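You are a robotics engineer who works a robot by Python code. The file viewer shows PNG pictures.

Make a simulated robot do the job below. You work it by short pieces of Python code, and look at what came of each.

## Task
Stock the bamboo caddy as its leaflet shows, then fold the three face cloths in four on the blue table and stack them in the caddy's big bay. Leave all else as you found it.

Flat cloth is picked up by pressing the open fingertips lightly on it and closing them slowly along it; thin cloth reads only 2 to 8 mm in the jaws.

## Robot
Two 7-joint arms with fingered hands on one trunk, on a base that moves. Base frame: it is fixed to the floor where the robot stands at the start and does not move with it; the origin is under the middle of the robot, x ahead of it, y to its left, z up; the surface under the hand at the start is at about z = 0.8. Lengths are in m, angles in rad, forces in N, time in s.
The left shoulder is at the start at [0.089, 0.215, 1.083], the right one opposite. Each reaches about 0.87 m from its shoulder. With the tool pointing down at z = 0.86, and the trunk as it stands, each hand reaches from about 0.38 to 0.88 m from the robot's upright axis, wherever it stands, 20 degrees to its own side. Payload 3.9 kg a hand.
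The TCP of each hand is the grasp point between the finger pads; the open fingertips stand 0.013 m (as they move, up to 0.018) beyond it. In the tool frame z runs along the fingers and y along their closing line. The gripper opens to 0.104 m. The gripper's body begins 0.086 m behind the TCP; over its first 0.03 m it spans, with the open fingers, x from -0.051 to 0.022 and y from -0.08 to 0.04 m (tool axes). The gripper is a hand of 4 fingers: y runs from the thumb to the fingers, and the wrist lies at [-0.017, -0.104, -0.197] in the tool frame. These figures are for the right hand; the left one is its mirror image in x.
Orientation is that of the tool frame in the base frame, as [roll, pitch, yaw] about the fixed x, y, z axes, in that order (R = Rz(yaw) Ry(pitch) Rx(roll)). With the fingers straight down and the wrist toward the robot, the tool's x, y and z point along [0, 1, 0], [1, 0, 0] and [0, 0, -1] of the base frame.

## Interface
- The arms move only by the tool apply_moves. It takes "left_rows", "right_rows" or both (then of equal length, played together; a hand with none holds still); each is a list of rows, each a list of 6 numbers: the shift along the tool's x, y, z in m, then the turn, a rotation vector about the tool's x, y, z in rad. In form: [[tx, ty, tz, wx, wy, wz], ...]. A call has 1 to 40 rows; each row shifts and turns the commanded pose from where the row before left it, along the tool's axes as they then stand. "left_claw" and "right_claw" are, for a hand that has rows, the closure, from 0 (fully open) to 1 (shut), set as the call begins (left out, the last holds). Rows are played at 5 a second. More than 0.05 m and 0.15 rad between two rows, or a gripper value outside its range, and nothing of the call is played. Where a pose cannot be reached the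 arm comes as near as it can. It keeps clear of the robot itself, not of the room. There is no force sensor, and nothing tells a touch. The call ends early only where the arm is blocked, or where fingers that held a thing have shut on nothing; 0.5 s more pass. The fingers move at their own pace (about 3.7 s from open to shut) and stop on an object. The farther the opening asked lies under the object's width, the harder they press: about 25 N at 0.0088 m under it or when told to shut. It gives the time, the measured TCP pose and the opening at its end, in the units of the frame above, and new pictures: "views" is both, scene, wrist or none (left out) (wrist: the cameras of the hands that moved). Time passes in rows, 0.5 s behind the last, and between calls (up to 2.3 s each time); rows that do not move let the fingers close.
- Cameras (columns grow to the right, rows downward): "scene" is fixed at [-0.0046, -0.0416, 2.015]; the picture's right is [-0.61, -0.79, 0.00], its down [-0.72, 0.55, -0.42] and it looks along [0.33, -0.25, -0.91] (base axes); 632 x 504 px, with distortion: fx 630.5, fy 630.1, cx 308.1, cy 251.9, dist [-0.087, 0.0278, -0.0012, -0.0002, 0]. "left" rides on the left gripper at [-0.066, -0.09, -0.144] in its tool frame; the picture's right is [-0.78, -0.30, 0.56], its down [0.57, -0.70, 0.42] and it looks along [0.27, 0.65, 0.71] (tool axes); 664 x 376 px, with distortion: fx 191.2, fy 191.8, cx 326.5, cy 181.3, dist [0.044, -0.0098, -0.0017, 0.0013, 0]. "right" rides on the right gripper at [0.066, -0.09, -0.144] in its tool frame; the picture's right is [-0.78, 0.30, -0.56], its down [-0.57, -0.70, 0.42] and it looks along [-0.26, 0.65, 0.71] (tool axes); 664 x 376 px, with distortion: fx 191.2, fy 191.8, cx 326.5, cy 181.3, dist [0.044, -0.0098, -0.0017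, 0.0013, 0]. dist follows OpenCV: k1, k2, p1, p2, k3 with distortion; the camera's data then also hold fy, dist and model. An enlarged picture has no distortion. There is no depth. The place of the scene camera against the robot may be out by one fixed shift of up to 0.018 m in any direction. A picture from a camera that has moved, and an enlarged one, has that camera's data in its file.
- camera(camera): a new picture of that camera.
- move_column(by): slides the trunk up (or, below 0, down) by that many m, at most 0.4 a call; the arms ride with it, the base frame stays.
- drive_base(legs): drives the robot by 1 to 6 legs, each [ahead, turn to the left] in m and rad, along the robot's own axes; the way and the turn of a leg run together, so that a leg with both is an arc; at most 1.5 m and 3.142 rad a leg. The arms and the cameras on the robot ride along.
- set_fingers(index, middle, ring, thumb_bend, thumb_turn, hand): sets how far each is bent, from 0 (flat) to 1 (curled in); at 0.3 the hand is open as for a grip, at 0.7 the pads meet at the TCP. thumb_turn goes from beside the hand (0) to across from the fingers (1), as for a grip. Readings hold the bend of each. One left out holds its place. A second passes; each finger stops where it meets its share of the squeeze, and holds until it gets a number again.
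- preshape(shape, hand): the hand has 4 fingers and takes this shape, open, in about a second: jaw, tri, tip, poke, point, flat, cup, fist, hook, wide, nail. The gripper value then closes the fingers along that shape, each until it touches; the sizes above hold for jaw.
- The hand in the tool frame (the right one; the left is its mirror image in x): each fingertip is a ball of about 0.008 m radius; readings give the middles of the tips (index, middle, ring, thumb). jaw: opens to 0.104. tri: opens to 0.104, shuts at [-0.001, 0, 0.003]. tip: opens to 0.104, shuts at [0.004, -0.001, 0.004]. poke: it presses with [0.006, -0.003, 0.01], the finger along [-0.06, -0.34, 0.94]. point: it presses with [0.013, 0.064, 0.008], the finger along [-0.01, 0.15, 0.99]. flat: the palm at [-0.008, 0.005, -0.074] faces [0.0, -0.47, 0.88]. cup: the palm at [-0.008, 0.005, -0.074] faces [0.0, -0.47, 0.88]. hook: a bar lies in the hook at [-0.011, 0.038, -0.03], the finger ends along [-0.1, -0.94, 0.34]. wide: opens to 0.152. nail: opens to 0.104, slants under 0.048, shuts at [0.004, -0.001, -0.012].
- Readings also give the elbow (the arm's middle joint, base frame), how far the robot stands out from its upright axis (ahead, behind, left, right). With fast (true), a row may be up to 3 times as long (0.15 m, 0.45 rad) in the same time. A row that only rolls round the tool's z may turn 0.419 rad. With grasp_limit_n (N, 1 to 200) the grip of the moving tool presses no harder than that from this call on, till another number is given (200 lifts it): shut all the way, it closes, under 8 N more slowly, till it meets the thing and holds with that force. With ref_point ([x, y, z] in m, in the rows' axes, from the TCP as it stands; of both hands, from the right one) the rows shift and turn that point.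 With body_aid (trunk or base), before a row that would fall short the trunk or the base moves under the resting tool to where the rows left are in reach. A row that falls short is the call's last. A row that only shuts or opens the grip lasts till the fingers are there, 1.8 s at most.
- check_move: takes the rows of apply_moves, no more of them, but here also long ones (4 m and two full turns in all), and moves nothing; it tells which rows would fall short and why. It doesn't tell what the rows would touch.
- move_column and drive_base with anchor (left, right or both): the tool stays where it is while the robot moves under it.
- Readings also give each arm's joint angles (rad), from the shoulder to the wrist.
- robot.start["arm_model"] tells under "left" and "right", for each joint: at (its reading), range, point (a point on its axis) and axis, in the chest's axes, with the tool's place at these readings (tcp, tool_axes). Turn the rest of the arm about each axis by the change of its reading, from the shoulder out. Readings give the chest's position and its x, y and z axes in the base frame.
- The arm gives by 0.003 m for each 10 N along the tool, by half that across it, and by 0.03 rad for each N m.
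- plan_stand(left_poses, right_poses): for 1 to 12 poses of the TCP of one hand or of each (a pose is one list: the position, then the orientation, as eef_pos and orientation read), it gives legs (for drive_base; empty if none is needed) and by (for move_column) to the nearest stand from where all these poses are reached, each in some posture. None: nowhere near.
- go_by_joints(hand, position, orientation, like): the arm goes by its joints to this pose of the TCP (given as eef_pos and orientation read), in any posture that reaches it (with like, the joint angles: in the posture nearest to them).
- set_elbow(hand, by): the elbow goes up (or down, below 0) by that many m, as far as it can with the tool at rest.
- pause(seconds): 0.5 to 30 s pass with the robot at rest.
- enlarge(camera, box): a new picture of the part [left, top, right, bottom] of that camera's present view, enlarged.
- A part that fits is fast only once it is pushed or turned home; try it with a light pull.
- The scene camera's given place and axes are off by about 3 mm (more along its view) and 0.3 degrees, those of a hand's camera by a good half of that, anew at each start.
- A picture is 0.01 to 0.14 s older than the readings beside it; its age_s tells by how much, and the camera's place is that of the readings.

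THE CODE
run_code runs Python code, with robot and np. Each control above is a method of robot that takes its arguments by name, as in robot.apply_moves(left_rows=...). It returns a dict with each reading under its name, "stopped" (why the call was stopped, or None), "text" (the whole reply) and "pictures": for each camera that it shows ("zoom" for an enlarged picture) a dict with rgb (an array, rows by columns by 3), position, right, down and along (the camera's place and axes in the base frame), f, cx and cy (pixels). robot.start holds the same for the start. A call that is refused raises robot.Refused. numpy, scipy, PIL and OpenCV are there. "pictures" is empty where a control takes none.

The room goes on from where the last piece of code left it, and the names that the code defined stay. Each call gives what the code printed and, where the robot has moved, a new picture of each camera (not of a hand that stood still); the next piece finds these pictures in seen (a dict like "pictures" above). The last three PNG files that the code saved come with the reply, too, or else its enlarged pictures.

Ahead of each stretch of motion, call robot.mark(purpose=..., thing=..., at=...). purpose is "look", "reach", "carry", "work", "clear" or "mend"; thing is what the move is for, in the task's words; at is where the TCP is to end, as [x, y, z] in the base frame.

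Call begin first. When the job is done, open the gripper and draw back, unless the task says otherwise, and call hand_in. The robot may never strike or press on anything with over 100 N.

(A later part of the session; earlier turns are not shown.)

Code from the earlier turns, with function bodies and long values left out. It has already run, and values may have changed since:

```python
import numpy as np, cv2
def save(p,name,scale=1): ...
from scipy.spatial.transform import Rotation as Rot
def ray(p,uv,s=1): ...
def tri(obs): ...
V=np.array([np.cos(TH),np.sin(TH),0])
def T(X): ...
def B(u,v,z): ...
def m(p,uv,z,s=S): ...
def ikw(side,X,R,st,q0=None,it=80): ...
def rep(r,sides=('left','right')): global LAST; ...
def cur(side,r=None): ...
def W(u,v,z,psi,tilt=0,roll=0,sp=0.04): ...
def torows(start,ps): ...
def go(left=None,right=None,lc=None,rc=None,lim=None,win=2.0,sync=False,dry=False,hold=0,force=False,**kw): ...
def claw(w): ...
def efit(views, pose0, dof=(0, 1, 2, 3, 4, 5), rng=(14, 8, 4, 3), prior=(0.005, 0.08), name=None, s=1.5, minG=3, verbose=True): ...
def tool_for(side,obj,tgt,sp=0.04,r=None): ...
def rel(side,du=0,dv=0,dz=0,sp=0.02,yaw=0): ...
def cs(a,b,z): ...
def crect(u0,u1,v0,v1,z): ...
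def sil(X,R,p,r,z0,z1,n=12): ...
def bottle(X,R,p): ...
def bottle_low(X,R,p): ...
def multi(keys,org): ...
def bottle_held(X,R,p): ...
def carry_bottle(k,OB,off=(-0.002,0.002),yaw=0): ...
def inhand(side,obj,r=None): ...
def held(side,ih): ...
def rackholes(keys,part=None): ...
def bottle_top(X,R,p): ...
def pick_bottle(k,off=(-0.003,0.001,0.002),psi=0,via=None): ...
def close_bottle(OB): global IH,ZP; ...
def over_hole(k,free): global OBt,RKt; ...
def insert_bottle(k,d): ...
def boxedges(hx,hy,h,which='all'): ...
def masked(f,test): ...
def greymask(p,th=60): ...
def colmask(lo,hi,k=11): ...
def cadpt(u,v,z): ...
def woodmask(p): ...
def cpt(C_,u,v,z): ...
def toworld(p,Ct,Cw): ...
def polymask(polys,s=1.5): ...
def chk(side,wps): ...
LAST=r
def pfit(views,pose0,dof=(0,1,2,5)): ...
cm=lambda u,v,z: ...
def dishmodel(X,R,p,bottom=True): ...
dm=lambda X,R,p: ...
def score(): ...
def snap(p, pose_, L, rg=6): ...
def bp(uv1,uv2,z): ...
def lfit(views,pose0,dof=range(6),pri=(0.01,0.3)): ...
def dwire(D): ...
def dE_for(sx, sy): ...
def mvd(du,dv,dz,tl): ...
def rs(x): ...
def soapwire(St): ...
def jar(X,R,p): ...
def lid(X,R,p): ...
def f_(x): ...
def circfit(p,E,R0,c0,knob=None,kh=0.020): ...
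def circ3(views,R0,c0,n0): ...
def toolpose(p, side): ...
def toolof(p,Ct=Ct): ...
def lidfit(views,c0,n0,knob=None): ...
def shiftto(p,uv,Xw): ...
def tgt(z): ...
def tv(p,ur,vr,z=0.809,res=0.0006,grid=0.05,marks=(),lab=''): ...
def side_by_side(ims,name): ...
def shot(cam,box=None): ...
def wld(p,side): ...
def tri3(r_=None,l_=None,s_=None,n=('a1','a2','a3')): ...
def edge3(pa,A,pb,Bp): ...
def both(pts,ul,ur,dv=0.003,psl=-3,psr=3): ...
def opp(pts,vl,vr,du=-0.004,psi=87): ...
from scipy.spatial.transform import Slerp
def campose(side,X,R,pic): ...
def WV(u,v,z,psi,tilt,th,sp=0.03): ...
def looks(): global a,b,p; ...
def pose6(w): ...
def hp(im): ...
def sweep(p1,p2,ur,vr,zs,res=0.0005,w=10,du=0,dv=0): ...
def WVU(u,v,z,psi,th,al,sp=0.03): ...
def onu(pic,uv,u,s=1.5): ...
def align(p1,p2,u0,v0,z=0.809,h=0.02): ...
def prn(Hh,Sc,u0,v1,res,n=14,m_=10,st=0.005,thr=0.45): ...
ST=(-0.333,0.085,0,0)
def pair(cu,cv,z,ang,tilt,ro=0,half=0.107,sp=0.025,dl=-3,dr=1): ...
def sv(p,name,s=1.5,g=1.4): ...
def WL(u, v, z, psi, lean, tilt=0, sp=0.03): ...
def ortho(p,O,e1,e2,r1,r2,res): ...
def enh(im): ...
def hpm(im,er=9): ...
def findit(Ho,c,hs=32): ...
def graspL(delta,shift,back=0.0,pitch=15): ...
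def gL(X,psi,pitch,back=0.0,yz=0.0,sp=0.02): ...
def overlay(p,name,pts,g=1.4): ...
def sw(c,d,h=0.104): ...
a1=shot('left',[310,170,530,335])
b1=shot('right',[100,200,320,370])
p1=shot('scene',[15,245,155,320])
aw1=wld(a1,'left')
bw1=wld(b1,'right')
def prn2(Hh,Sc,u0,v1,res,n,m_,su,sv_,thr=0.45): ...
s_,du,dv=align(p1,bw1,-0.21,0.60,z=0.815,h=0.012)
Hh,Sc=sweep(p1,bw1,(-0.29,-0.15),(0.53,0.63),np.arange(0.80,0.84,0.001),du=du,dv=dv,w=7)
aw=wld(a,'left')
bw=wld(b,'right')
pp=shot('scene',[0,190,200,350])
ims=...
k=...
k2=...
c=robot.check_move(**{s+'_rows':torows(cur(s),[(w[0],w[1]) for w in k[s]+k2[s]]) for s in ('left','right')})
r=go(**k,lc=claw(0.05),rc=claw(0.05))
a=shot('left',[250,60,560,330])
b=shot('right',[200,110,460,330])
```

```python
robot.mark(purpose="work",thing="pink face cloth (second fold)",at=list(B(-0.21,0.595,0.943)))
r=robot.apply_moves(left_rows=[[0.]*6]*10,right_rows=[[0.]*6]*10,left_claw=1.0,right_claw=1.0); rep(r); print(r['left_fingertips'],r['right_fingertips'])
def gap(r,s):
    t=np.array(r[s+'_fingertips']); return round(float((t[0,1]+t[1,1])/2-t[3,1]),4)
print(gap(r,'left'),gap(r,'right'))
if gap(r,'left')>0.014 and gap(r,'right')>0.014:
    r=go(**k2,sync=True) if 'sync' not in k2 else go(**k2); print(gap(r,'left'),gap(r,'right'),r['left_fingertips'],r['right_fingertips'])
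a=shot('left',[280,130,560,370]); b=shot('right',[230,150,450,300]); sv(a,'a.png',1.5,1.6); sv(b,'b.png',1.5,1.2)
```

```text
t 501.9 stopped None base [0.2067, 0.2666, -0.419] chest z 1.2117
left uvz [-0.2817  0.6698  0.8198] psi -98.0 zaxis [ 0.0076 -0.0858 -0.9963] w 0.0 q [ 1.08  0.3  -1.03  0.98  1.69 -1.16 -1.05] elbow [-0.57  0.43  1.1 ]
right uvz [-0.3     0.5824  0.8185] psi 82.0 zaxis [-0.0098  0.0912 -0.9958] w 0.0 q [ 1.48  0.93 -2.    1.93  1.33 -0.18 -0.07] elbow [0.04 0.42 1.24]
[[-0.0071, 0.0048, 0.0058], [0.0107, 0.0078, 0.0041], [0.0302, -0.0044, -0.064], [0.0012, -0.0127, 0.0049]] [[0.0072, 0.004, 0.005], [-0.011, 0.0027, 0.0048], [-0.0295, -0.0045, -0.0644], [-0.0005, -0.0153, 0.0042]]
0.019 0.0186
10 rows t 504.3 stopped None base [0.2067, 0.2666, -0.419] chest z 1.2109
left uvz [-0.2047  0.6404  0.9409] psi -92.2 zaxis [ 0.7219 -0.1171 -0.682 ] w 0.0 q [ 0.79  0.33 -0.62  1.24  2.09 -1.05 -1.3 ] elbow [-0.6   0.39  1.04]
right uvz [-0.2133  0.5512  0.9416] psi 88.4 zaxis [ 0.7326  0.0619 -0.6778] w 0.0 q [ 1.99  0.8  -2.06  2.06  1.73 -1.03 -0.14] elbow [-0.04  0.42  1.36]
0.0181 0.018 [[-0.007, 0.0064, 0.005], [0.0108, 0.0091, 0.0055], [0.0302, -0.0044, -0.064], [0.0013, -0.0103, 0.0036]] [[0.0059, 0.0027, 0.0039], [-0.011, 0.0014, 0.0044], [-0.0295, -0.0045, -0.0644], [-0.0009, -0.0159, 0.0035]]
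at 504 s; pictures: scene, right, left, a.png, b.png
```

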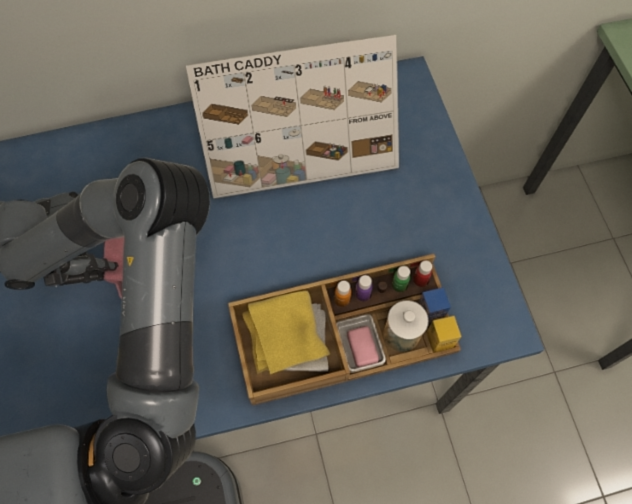

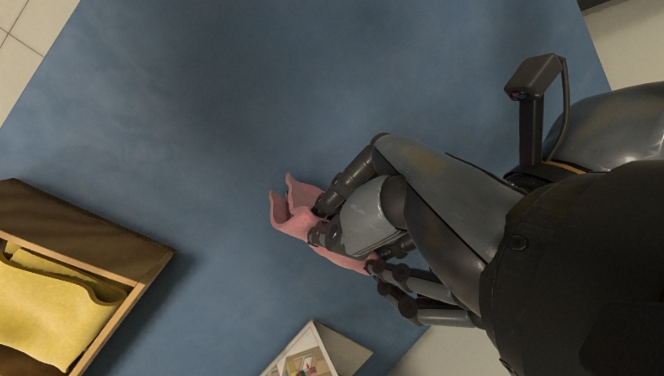

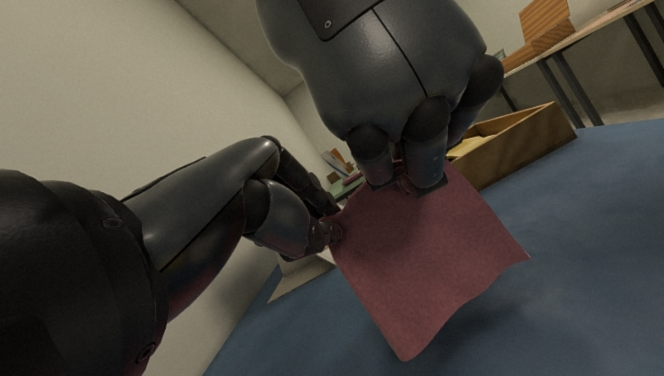

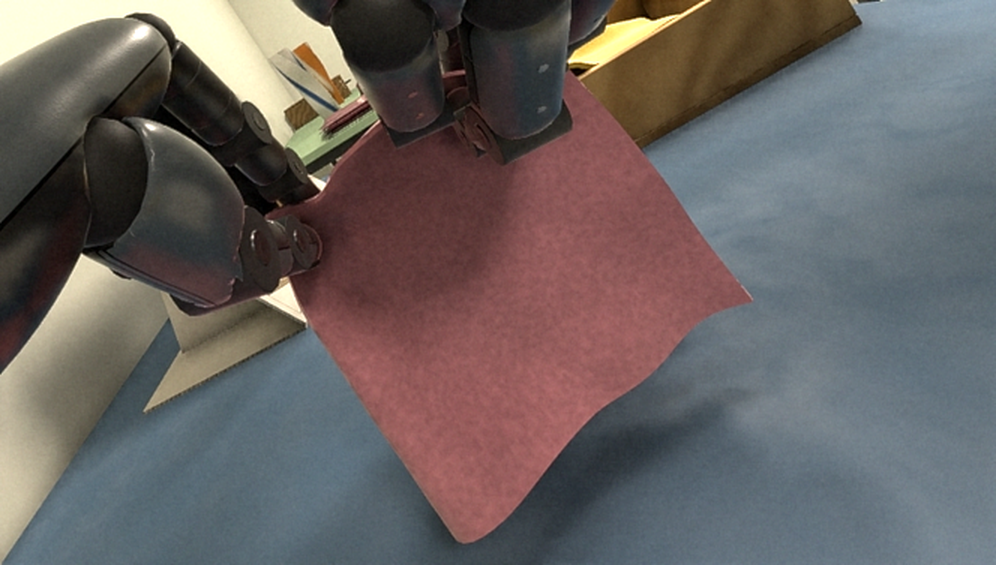

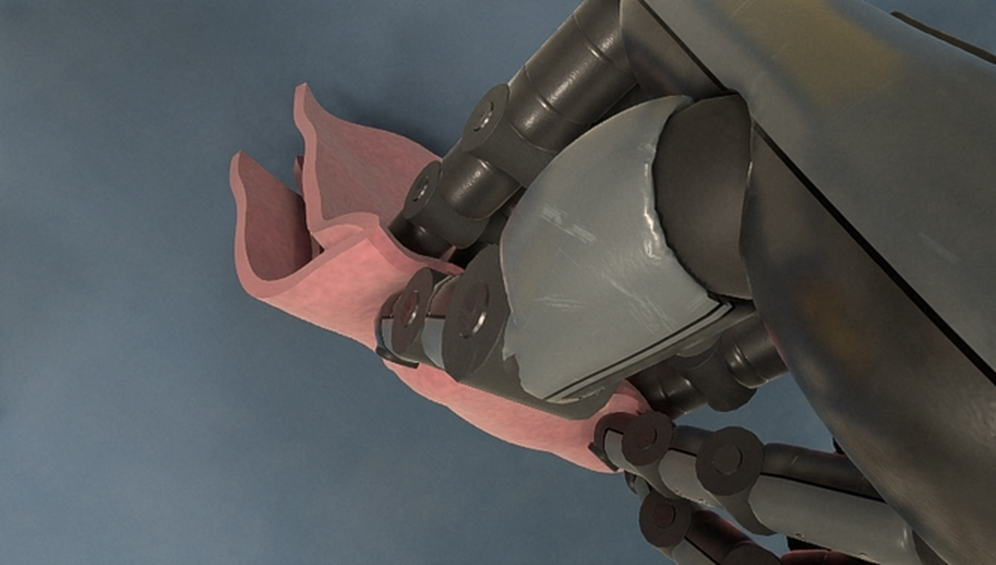

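```python
aw=wld(a,'left'); bw=wld(b,'right')
X,e=tri([(aw,(750,298),1.5),(bw,(303,85),1.5)]); print(T(X),e)
def onv(pic,uv,v_,s=1.5):
    o,v=ray(pic,uv,s); t=(v_-o@V)/(v@V); return T(o+t*v)
for z in (0.81,0.82,0.83,0.84,0.85): print(z,m(aw,(465,542),z,1.5),m(aw,(600,412),z,1.5),m(bw,(238,155),z,1.5))
```

```text
[-0.2057  0.5176  0.836 ] [0.0015, 0.0015]
0.81 [-0.2194  0.6473  0.81  ] [-0.1944  0.5795  0.81  ] [-0.1614  0.5197  0.81  ]
0.82 [-0.2287  0.6441  0.82  ] [-0.2052  0.5802  0.82  ] [-0.1644  0.5184  0.82  ]
0.83 [-0.238   0.6408  0.83  ] [-0.2159  0.581   0.83  ] [-0.1674  0.5171  0.83  ]
0.84 [-0.2473  0.6376  0.84  ] [-0.2267  0.5817  0.84  ] [-0.1704  0.5157  0.84  ]
0.85 [-0.2567  0.6343  0.85  ] [-0.2375  0.5824  0.85  ] [-0.1735  0.5144  0.85  ]
at 504 s; pictures: none, as the robot has not moved
```

```python
pts=[(-0.228,0.927,51,0.02),(-0.267,0.917,51,0.02),(-0.302,0.902,47,0.02),(-0.342,0.873,40,0.02),(-0.378,0.837,25,0.016)]
k=dict(left=[W(u,0.640,z,-92,t,-5,sp=s) for u,z,t,s in pts],right=[W(u-0.009,0.5505,z,88,-t,-5,sp=s) for u,z,t,s in pts],sync=True)
robot.mark(purpose="work",thing="pink face cloth (second fold)",at=list(B(-0.382,0.595,0.837)))
r=go(**k); print(gap(r,'left'),gap(r,'right'))
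a=shot('left',[230,100,560,370]); b=shot('right',[170,130,480,376]); sv(a,'a.png',1.3,1.6); sv(b,'b.png',1.5,1.2)
p=shot('scene',[0,200,160,340]); save(p,'s.png',1.3)
```

```text
13 rows t 507.7 stopped None base [0.2067, 0.2666, -0.419] chest z 1.2113
left uvz [-0.3781  0.6401  0.8365] psi -92.0 zaxis [ 0.4209 -0.0952 -0.9021] w 0.0 q [ 0.7   0.62 -0.7   1.31  1.96 -1.17 -1.29] elbow [-0.69  0.36  1.05]
right uvz [-0.3878  0.5507  0.8366] psi 87.7 zaxis [ 0.4239  0.0736 -0.9027] w 0.0 q [ 1.73  0.47 -1.98  1.78  1.52 -0.66  0.09] elbow [-0.11  0.46  1.27]
0.0193 0.0178
at 508 s; pictures: scene, right, left, a.png, b.png, s.png
```

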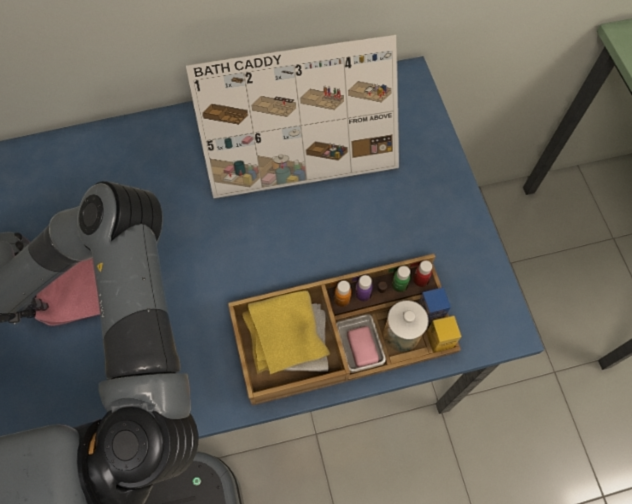

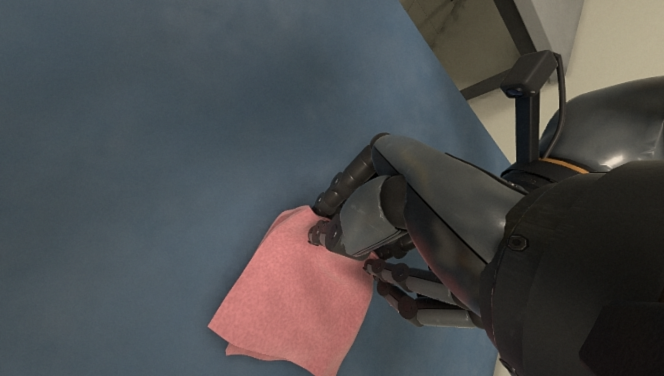

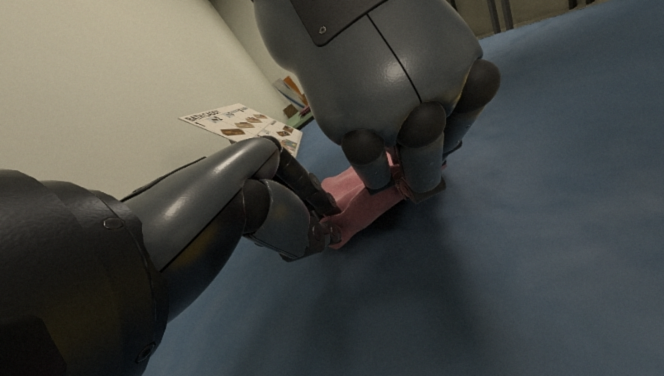

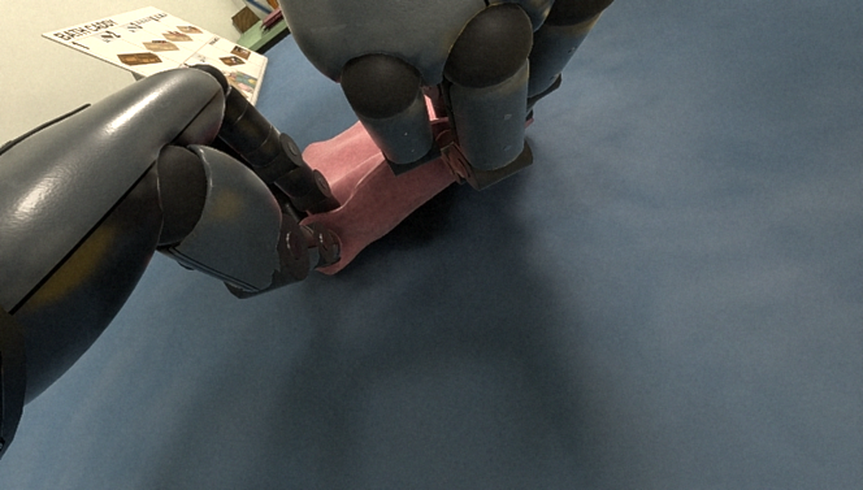

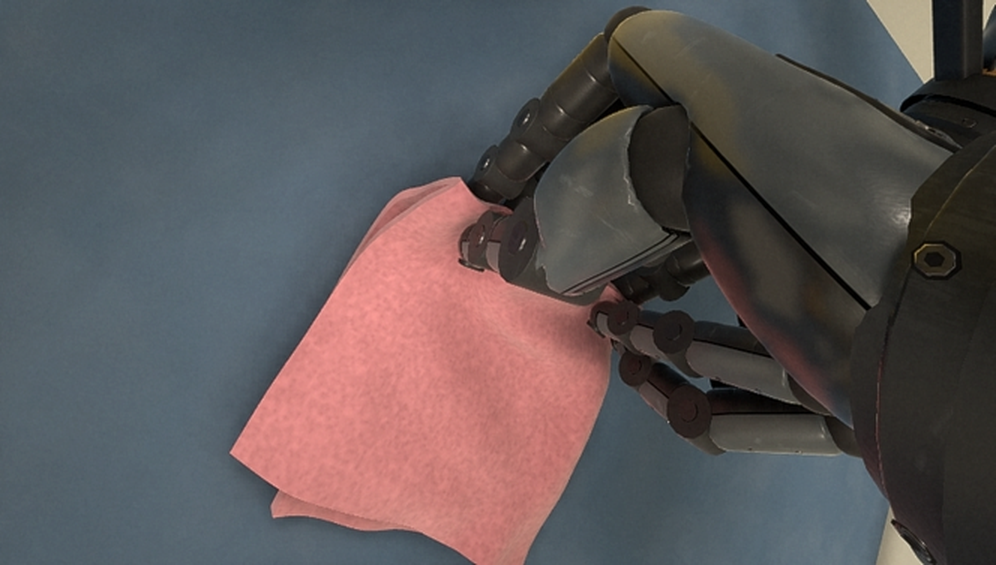

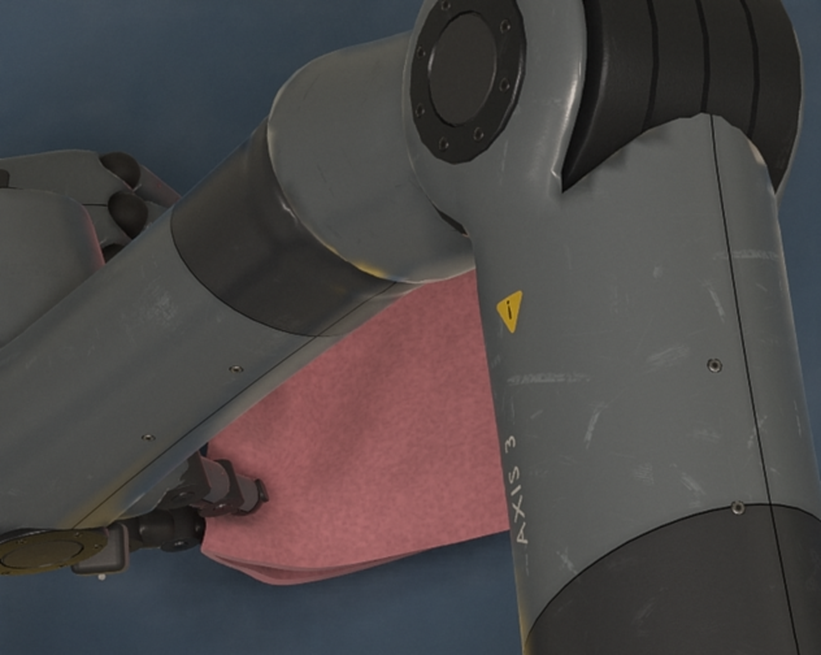

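```python
robot.mark(purpose="clear",thing="pink face cloth",at=list(B(-0.365,0.585,0.91)))
r=robot.apply_moves(left_rows=[[0.]*6]*5,right_rows=[[0.]*6]*5,left_claw=claw(0.04),right_claw=claw(0.04)); rep(r)
k=dict(left=[W(-0.393,0.643,0.869,-92,25,-5,sp=0.014),W(-0.44,0.67,0.925,-80,20,-12,sp=0.035),W(-0.54,0.66,0.95,-58,12,-28,sp=0.04)],
       right=[W(-0.402,0.548,0.869,88,-25,-5,sp=0.014),W(-0.39,0.55,0.915,88,-16,-2,sp=0.03),W(-0.365,0.585,0.905,89,-7,0,sp=0.03)],sync=True)
r=go(**k)
b=shot('right',[160,150,420,370]); a=shot('left',[380,90,664,330]); aw=wld(a,'left'); bw=wld(b,'right'); sv(a,'a.png',1.5,1.6); sv(b,'b.png',1.5,1.2)
p=shot('scene',[0,220,150,345])
ims=[tv(q,(-0.43,-0.21),(0.48,0.70),z=0.822,res=0.0005,grid=0.02,lab=l)[0] for q,l in ((bw,'right'),(p,'scene'),(aw,'left'))]
side_by_side(ims,'c.png')
```

```text
t 509.9 stopped None base [0.2067, 0.2666, -0.419] chest z 1.2113
left uvz [-0.3782  0.6403  0.8364] psi -92.1 zaxis [ 0.4207 -0.096  -0.9021] w 0.0414 q [ 0.7   0.62 -0.7   1.31  1.96 -1.18 -1.29] elbow [-0.69  0.36  1.05]
right uvz [-0.3878  0.551   0.8365] psi 87.7 zaxis [ 0.4212  0.0746 -0.9039] w 0.0404 q [ 1.73  0.47 -1.98  1.78  1.51 -0.66  0.09] elbow [-0.11  0.46  1.27]
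10 rows t 512.4 stopped None base [0.2067, 0.2666, -0.419] chest z 1.2113
left uvz [-0.5403  0.6604  0.9497] psi -57.7 zaxis [ 0.4049 -0.3051 -0.862 ] w 0.0414 q [ 0.72  1.02 -0.59  1.42  2.09 -1.26 -0.64] elbow [-0.77  0.33  1.12]
right uvz [-0.3648  0.5855  0.9042] psi 89.1 zaxis [ 0.1272 -0.0051 -0.9919] w 0.0404 q [ 1.62  0.79 -1.75  1.84  1.85 -0.62 -0.36] elbow [-0.02  0.44  1.27]
at 512 s; pictures: scene, right, left, a.png, b.png, c.png
```

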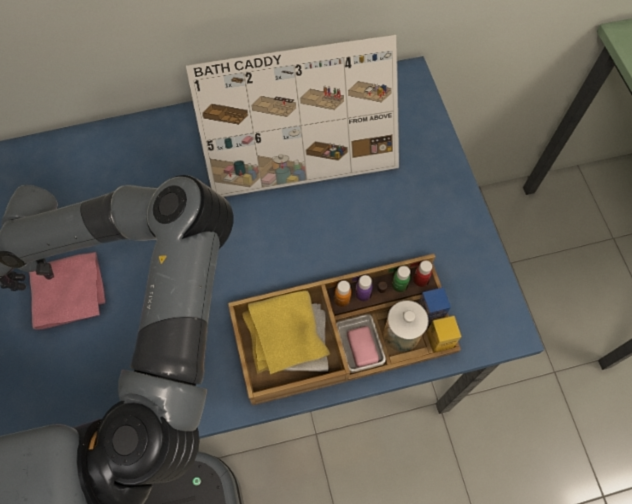

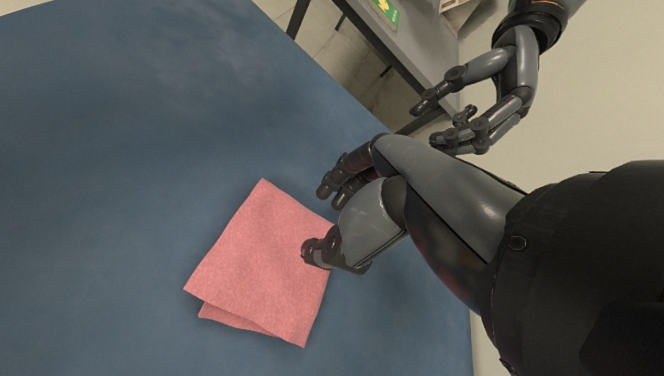

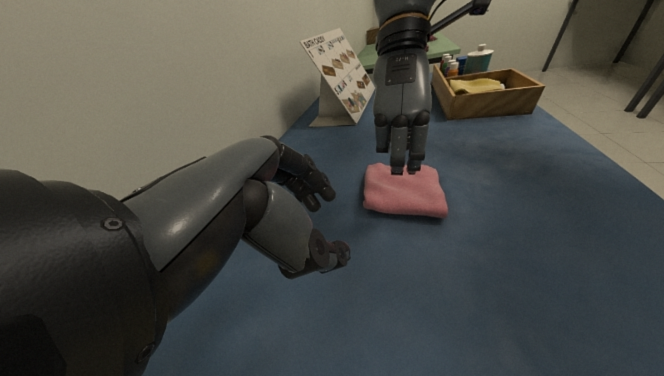

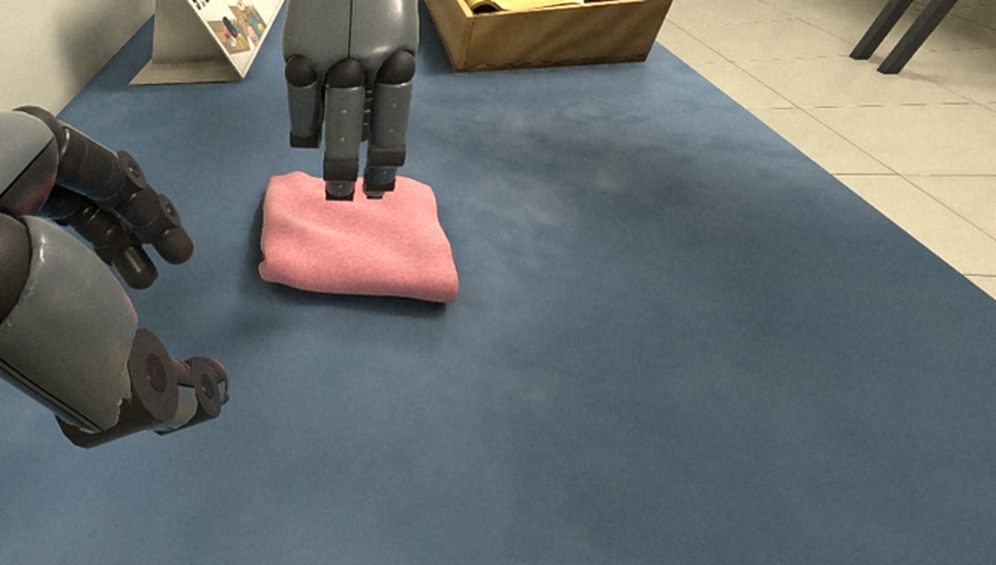

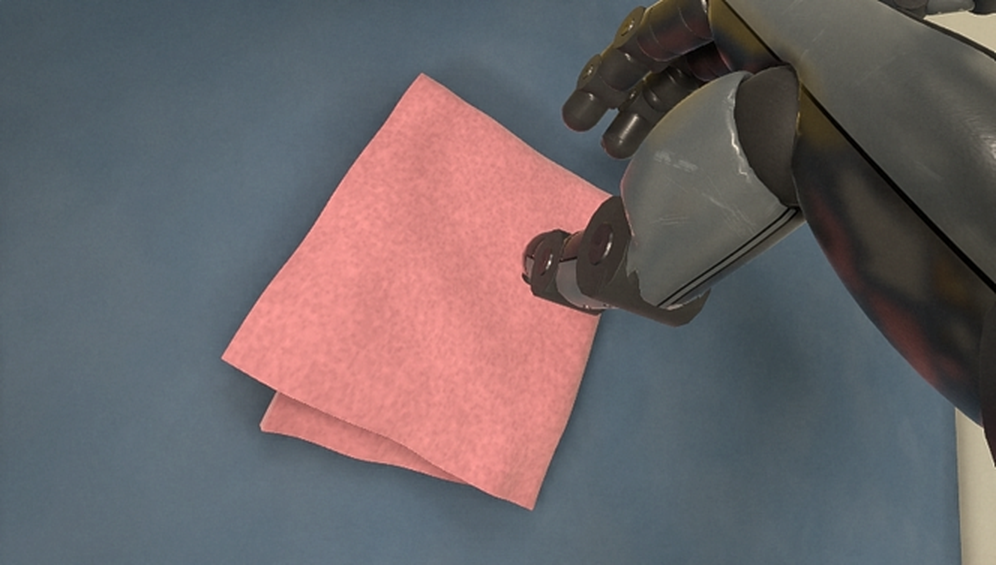

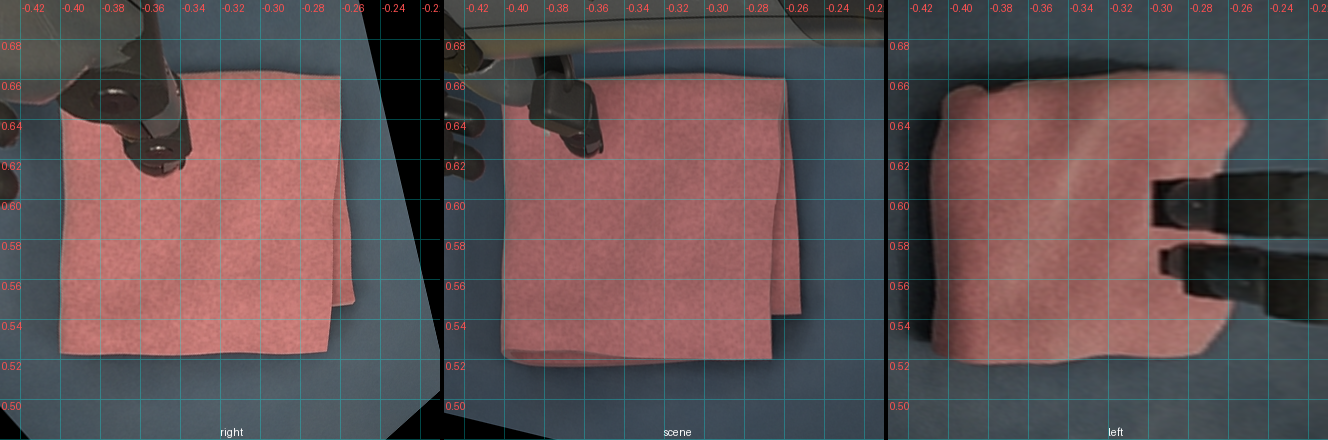

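```python
p1=shot('scene',[20,245,120,335]); b1=shot('right',[175,170,345,355]); bw1=wld(b1,'right')
s_,du,dv=align(p1,bw1,-0.32,0.57,z=0.824,h=0.012); print(s_,du,dv)
Hh,Sc=sweep(p1,bw1,(-0.41,-0.24),(0.51,0.67),np.arange(0.805,0.86,0.001),du=0.0005,dv=0.002,w=7); prn2(Hh,Sc,-0.41,0.67,0.0005,17,16,0.01,0.01,0.4)
sv(p1,'s.png',1.3,1.3)
```

```text
0.9252897 0.0018 0.0009
       -400 -390 -380 -370 -360 -350 -340 -330 -320 -310 -300 -290 -280 -270 -260 -250
0.660     .    .    .    .    .    .   21   16   15   15   15   13    9   11   13    .
0.650     .    0    0    .    .    .    .   28   26   27   25   23   21   19   12   31
0.640     7    0    0   14    .    .    .   40   31   29   27   25   24   23   10   34
0.630     7   16   11   17    .    .    .   28   27   26   25   24   24   23    6   38
0.620     4   20   34   31   38    .    .    .   25   25   26   25   23   21    7   41
0.610     5   18   30   42   52   54    .    .   25   26   26   24   23   19    8    7
0.600     5   20   27   30   54    .   22   24   25   26   25   23   23   18    8    8
0.590     6   20   30   29   29   26   24   24   26   25   24   23   23   20   10   10
0.580     7   22   31   28   26   25   24   24   26   24   23   23   24   22   11   11
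0.570     9   23   29   27   26   22   23   24   25   24   23   23   24   23   44   10
0.560    12   24   28   26   24   23   24   24   24   23   23   24   24   23   45   11
0.550    11   24   28   26   25   24   24   23   24   23   24   24   24   24   48   13
0.540    11   26   27   26   26   24   24   23   22   23   23   23   22   20    .    9
0.530    17   26   27   26   26   24   21   17   13   13   14   15   14   17   17    2
0.520    15    9    7    7    8    9   10   10   11   12   14   14   14   13   14    0
at 512 s; pictures: s.png
```

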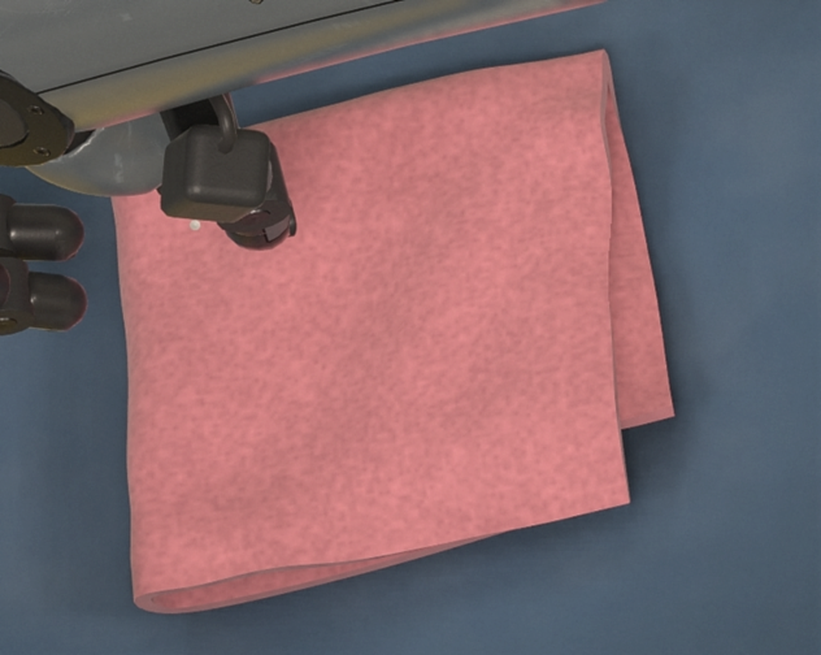

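```python
pk=[W(-0.378,0.586,0.86,90,-7,sp=0.03),W(-0.380,0.586,0.8185,90,-7,sp=0.012)]
cl=[W(-0.380,0.586,0.823,90,0)]
ca=[W(-0.357,0.585,0.89,90,0,sp=0.02),W(-0.28,0.56,0.965,90,-8,sp=0.028),W(-0.08,0.46,1.0,90,-20,sp=0.03),W(0.10,0.378,1.0,90,-30,sp=0.03)]
la=[W(0.115,0.378,0.955,90,-32),W(0.09,0.378,0.925,90,-25),W(0.068,0.378,0.90,90,-12),W(0.052,0.378,0.882,90,4)]
print(robot.check_move(right_rows=torows(cur('right'),[(w[0],w[1]) for w in pk+cl+ca+la]))['text'].split('\n')[0])
q=LAST['right_joint angles']
for w in ca+la:
    q,e,Ps=ikw('right',w[0],w[1],ST,q); print(T(w[0]),np.round(q,2),np.round(e,4))
```

```text
every row is in reach
[-0.357  0.585  0.89 ] [ 1.41  0.98 -1.21  1.97  1.87 -0.96 -0.37] 0.0
[-0.28   0.56   0.965] [ 1.41  1.16 -0.98  2.07  1.98 -1.27 -0.34] 0.0
[-0.08  0.46  1.  ] [ 1.27  1.88 -0.75  2.35  2.34 -1.47 -0.69] 0.0
[0.1   0.378 1.   ] [ 1.46  2.43 -1.12  2.38  2.28 -1.63 -1.22] 0.0
[0.115 0.378 0.955] [ 1.42  2.45 -1.25  2.44  2.14 -1.51 -1.26] 0.0
[0.09  0.378 0.925] [ 1.43  2.45 -1.33  2.46  2.2  -1.43 -1.28] 0.0
[0.068 0.378 0.9  ] [ 1.47  2.43 -1.48  2.39  2.34 -1.37 -1.4 ] 0.0
[0.052 0.378 0.882] [ 1.56  2.4  -1.69  2.26  2.52 -1.38 -1.57] 0.0
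at 512 s; pictures: scene
```

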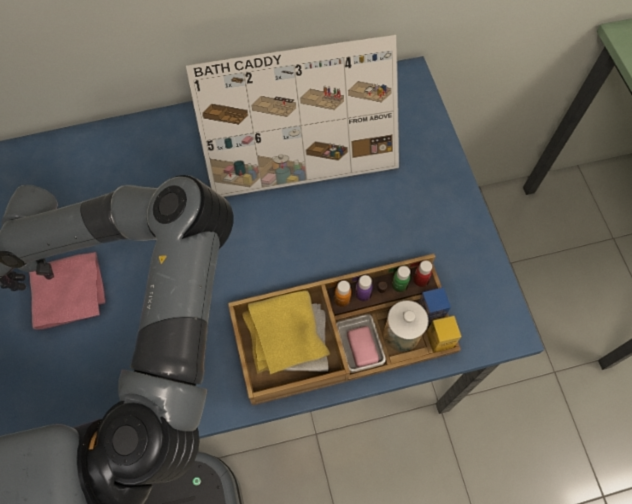

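```python
robot.mark(purpose="reach",thing="pink face cloth",at=list(B(-0.380,0.586,0.8185)))
r=go(right=pk,rc=claw(0.06))
st=cur('right'); tg=cl[0]
sl=Slerp([0,1],Rot.from_matrix([st[1],tg[1]]))
pts=[(st[0]+(tg[0]-st[0])*t,sl(t).as_matrix()) for t in np.linspace(0,1,9)[1:]]
r=robot.apply_moves(right_rows=torows(st,pts)+[[0.]*6]*4,right_claw=1.0); rep(r,('right',)); print(r['right_fingertips'])
robot.mark(purpose="carry",thing="pink face cloth",at=list(B(0.052,0.38,0.882)))
r=go(right=[W(-0.357,0.585,0.89,90,0,sp=0.02),W(-0.28,0.58,0.965,90,-12,sp=0.028),W(-0.17,0.578,0.995,90,-28,sp=0.03)]); print(r['right_fingertips'])
b=shot('right',[170,130,480,370]); a=shot('left',[330,0,560,190]); p=shot('scene',[60,170,240,330])
sv(a,'a.png',1.5,1.5); sv(b,'b.png',1.5,1.2); sv(p,'s.png',1.5,1.2)
```

```text
7 rows t 514.3 stopped None base [0.2067, 0.2666, -0.419] chest z 1.2113
right uvz [-0.3804  0.5858  0.8196] psi 90.0 zaxis [ 0.1233  0.003  -0.9924] w 0.058 q [ 1.49  0.63 -1.82  1.68  1.75 -0.51 -0.38] elbow [-0.05  0.45  1.22]
t 517.2 stopped None base [0.2067, 0.2666, -0.419] chest z 1.2112
right uvz [-0.3801  0.586   0.8244] psi 89.9 zaxis [-0.0016  0.004  -1.    ] w 0.0 q [ 1.41  0.7  -1.74  1.71  1.81 -0.46 -0.52] elbow [-0.02  0.45  1.21]
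[[0.0071, 0.0031, 0.0042], [-0.0116, 0.0031, 0.0032], [-0.03, -0.0069, -0.0577], [-0.0009, -0.0185, 0.0033]]
13 rows t 520.3 stopped None base [0.2067, 0.2666, -0.419] chest z 1.2123
right uvz [-0.1687  0.578   0.9931] psi 90.1 zaxis [ 0.4667 -0.0051 -0.8844] w 0.0 q [ 1.79  1.22 -1.78  2.05  1.9  -1.07 -0.52] elbow [0.07 0.37 1.34]
[[0.0071, 0.0016, 0.0043], [-0.0108, 0.0029, 0.0044], [-0.0299, -0.0052, -0.0641], [-0.0012, -0.0192, 0.0038]]
at 520 s; pictures: scene, right, a.png, b.png, s.png
```

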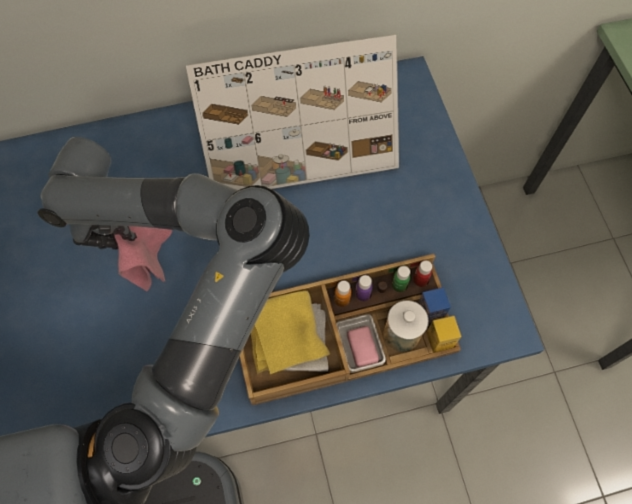

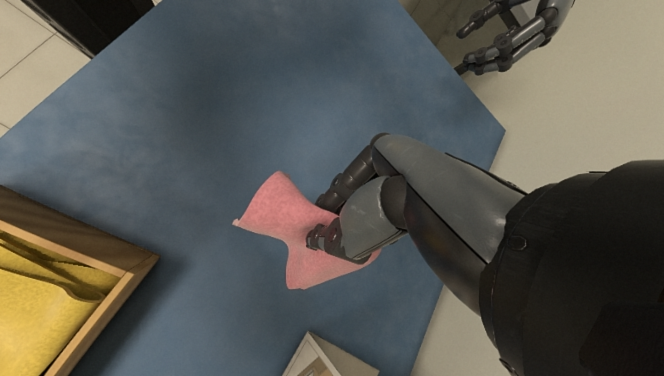

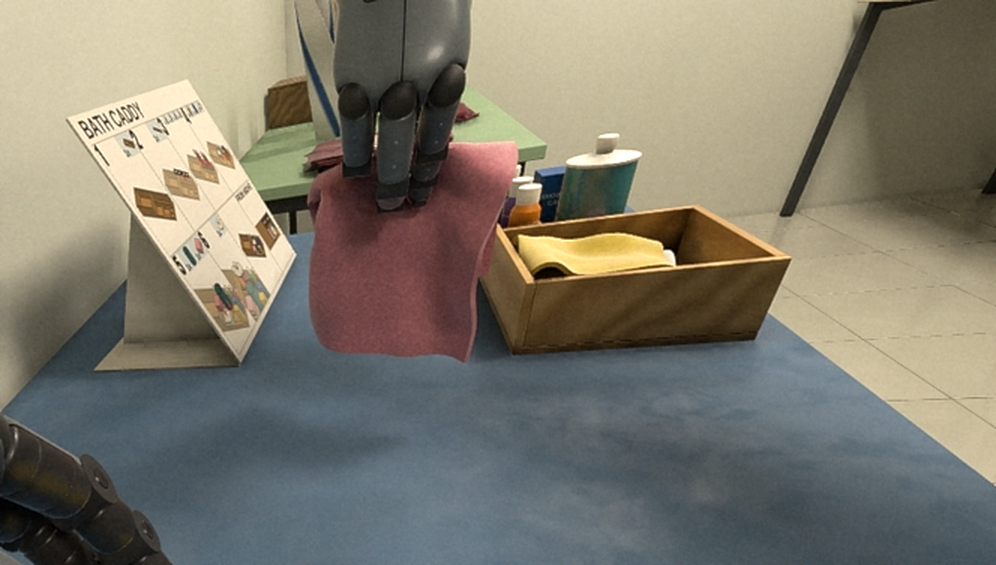

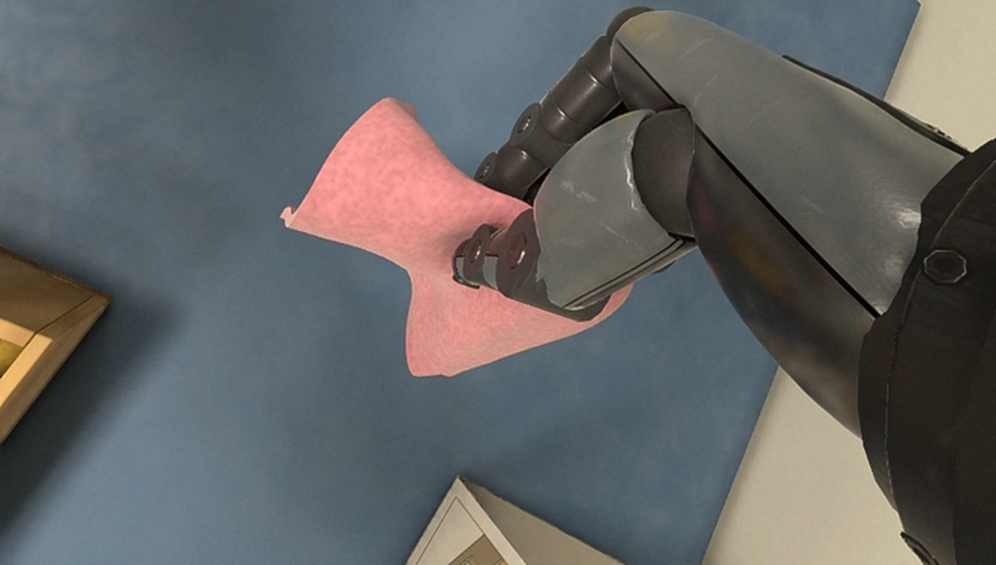

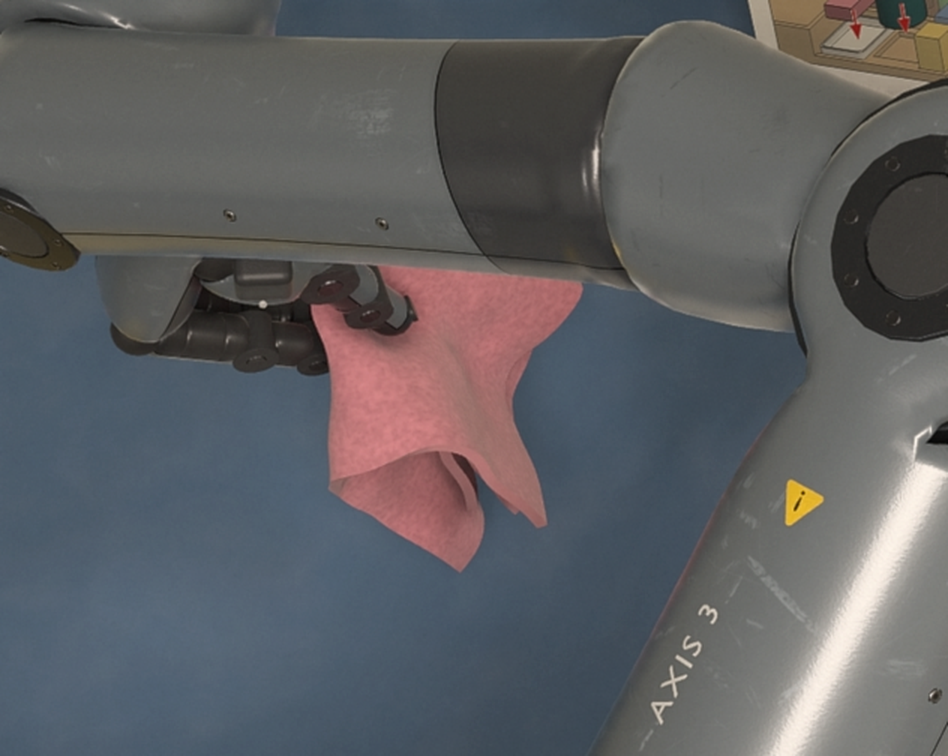

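```python
aw=wld(a,'left'); bw=wld(b,'right'); X0=T(cur('right')[0])
for nm,o in (('bottom near',[(aw,(466,362),1.5),(p,(461,572),1.5)]),('top near',[(bw,(287,225),1.5),(p,(545,526),1.5)]),('crease near',[(bw,(390,99),1.5),(p,(330,488),1.5),(aw,(516,144),1.5)]),('top far',[(bw,(412,374),1.5),(p,(581,290),1.5)])):
    X,e=tri(o); print(nm,np.round(T(X)-X0,3),e)
for u in (-0.17,-0.15,-0.13): print(u,np.round(onu(aw,(330,350),u)-X0,3),np.round(onu(aw,(309,290),u)-X0,3),np.round(onu(aw,(309,200),u)-X0,3))
ps=shot('scene',[225,275,350,395]); al=shot('left',[425,55,536,130]); alw=wld(al,'left'); sv(al,'a.png',1.5,1.2)
tv(ps,(-0.03,0.21),(0.26,0.50),z=0.86,res=0.0003,grid=0.02,lab='scene')[0].save('s.png')
```

```text
bottom near [ 0.011 -0.052 -0.121] [0.0002, 0.0002]
top near [ 0.057 -0.057 -0.079] [0.0036, 0.0036]
crease near [-0.005 -0.06   0.021] [0.0066, 0.0092, 0.004]
top far [ 0.086  0.032 -0.058] [0.0012, 0.0012]
-0.17 [-0.001  0.05  -0.1  ] [-0.001  0.065 -0.051] [-0.001  0.064  0.01 ]
-0.15 [ 0.019  0.051 -0.108] [ 0.019  0.067 -0.058] [0.019 0.066 0.006]
-0.13 [ 0.039  0.052 -0.116] [ 0.039  0.069 -0.064] [0.039 0.068 0.002]
at 521 s; pictures: a.png, s.png
```

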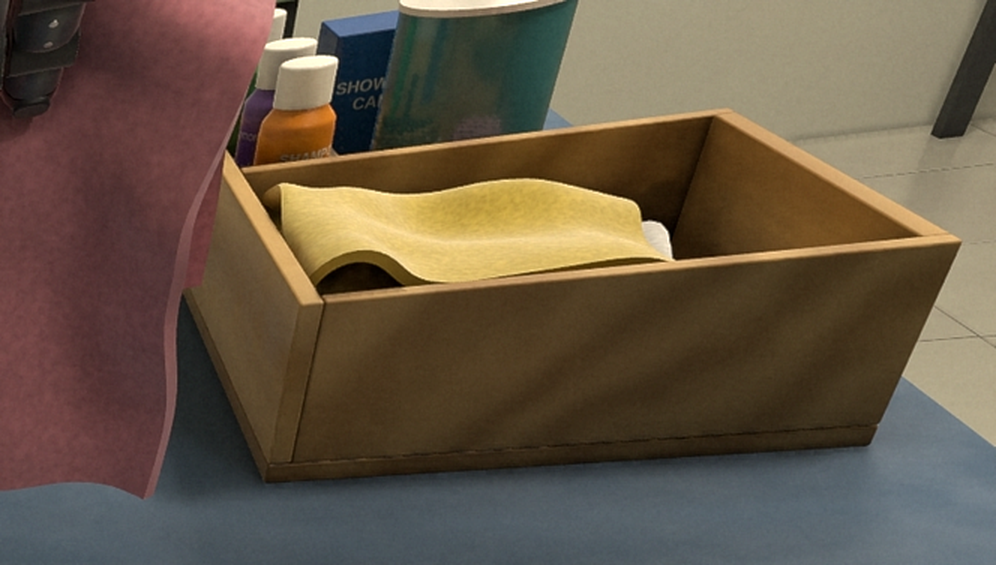

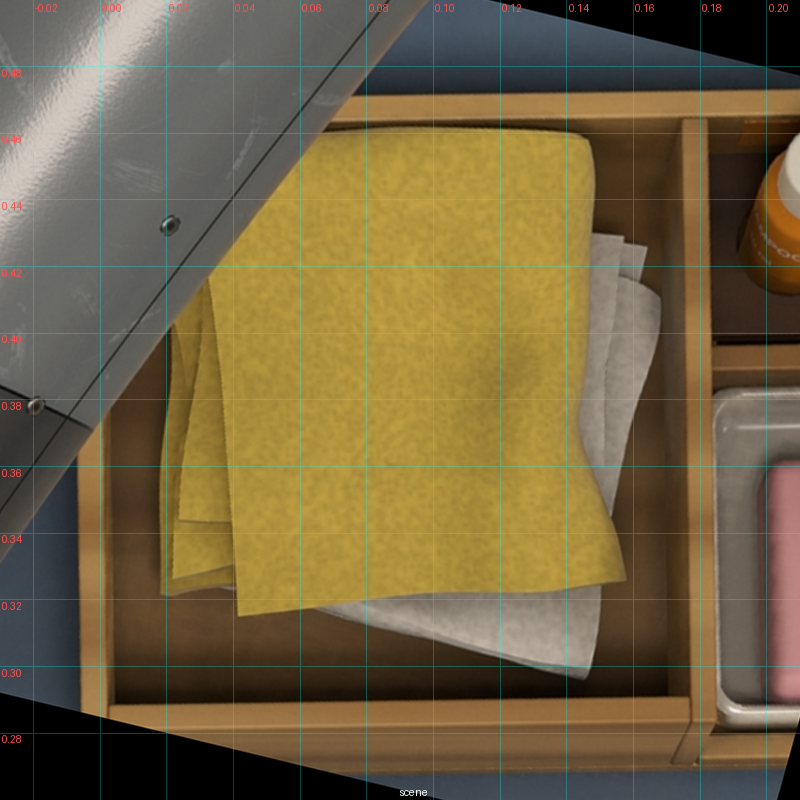

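```python
for uv,u in (((530,180),0.125),((400,193),0.125),((285,185),0.135),((360,250),0.035),((500,282),0.037),((640,205),0.14)): print(uv,onu(alw,uv,u))
print(onu(alw,(720,112),0.178),onu(alw,(650,260),-0.005))
robot.mark(purpose="carry",thing="pink face cloth",at=list(B(0.042,0.374,0.885)))
r=robot.drive_base(legs=[[-0.20,0.0]]); rep(r); print(r['right_fingertips'])
r=go(right=[W(-0.03,0.374,1.012,90,-29,sp=0.028),W(0.125,0.374,1.005,90,-30,sp=0.025)]); print(r['right_fingertips'])
b=shot('right',[170,130,480,370]); a=shot('left',[380,0,580,165]); p=shot('scene',[215,255,395,400])
sv(a,'a.png',1.5,1.3); sv(b,'b.png',1.5,1.2); sv(p,'s.png',1.5,1.2)
```

```text
(530, 180) [0.125  0.3591 0.8769]
(400, 193) [0.125  0.4049 0.8774]
(285, 185) [0.135  0.4466 0.8832]
(360, 250) [0.035  0.4369 0.8829]
(500, 282) [0.037  0.3874 0.8654]
(640, 205) [0.14   0.3126 0.8581]
[0.178  0.281  0.8811] [-0.005   0.3579  0.882 ]
t 523.5 stopped None base [0.0274, 0.3536, -0.42] chest z 1.2123
left uvz [-0.5378  0.461   0.9512] psi -58.0 zaxis [ 0.4027 -0.3035 -0.8636] w 0.0414 q [ 0.73  1.02 -0.6   1.42  2.11 -1.25 -0.65] elbow [-0.77  0.14  1.12]
right uvz [-0.1679  0.3776  0.9938] psi 89.9 zaxis [ 0.4667 -0.0043 -0.8844] w 0.0 q [ 1.79  1.22 -1.78  2.05  1.9  -1.07 -0.52] elbow [0.07 0.17 1.34]
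[[0.0071, 0.0016, 0.0043], [-0.0108, 0.0029, 0.0044], [-0.0299, -0.0052, -0.0641], [-0.0012, -0.0192, 0.0038]]
14 rows t 526.7 stopped None base [0.0275, 0.3536, -0.421] chest z 1.212
right uvz [0.1255 0.3758 1.0036] psi 89.8 zaxis [ 0.4983  0.0005 -0.867 ] w 0.0 q [ 1.71  1.69 -1.87  1.81  1.96 -1.25 -1.25] elbow [0.15 0.05 1.32]
[[0.0071, 0.0016, 0.0043], [-0.0108, 0.0029, 0.0044], [-0.0299, -0.0052, -0.0641], [-0.0012, -0.0192, 0.0038]]
at 527 s; pictures: scene, right, left, a.png, b.png, s.png
```

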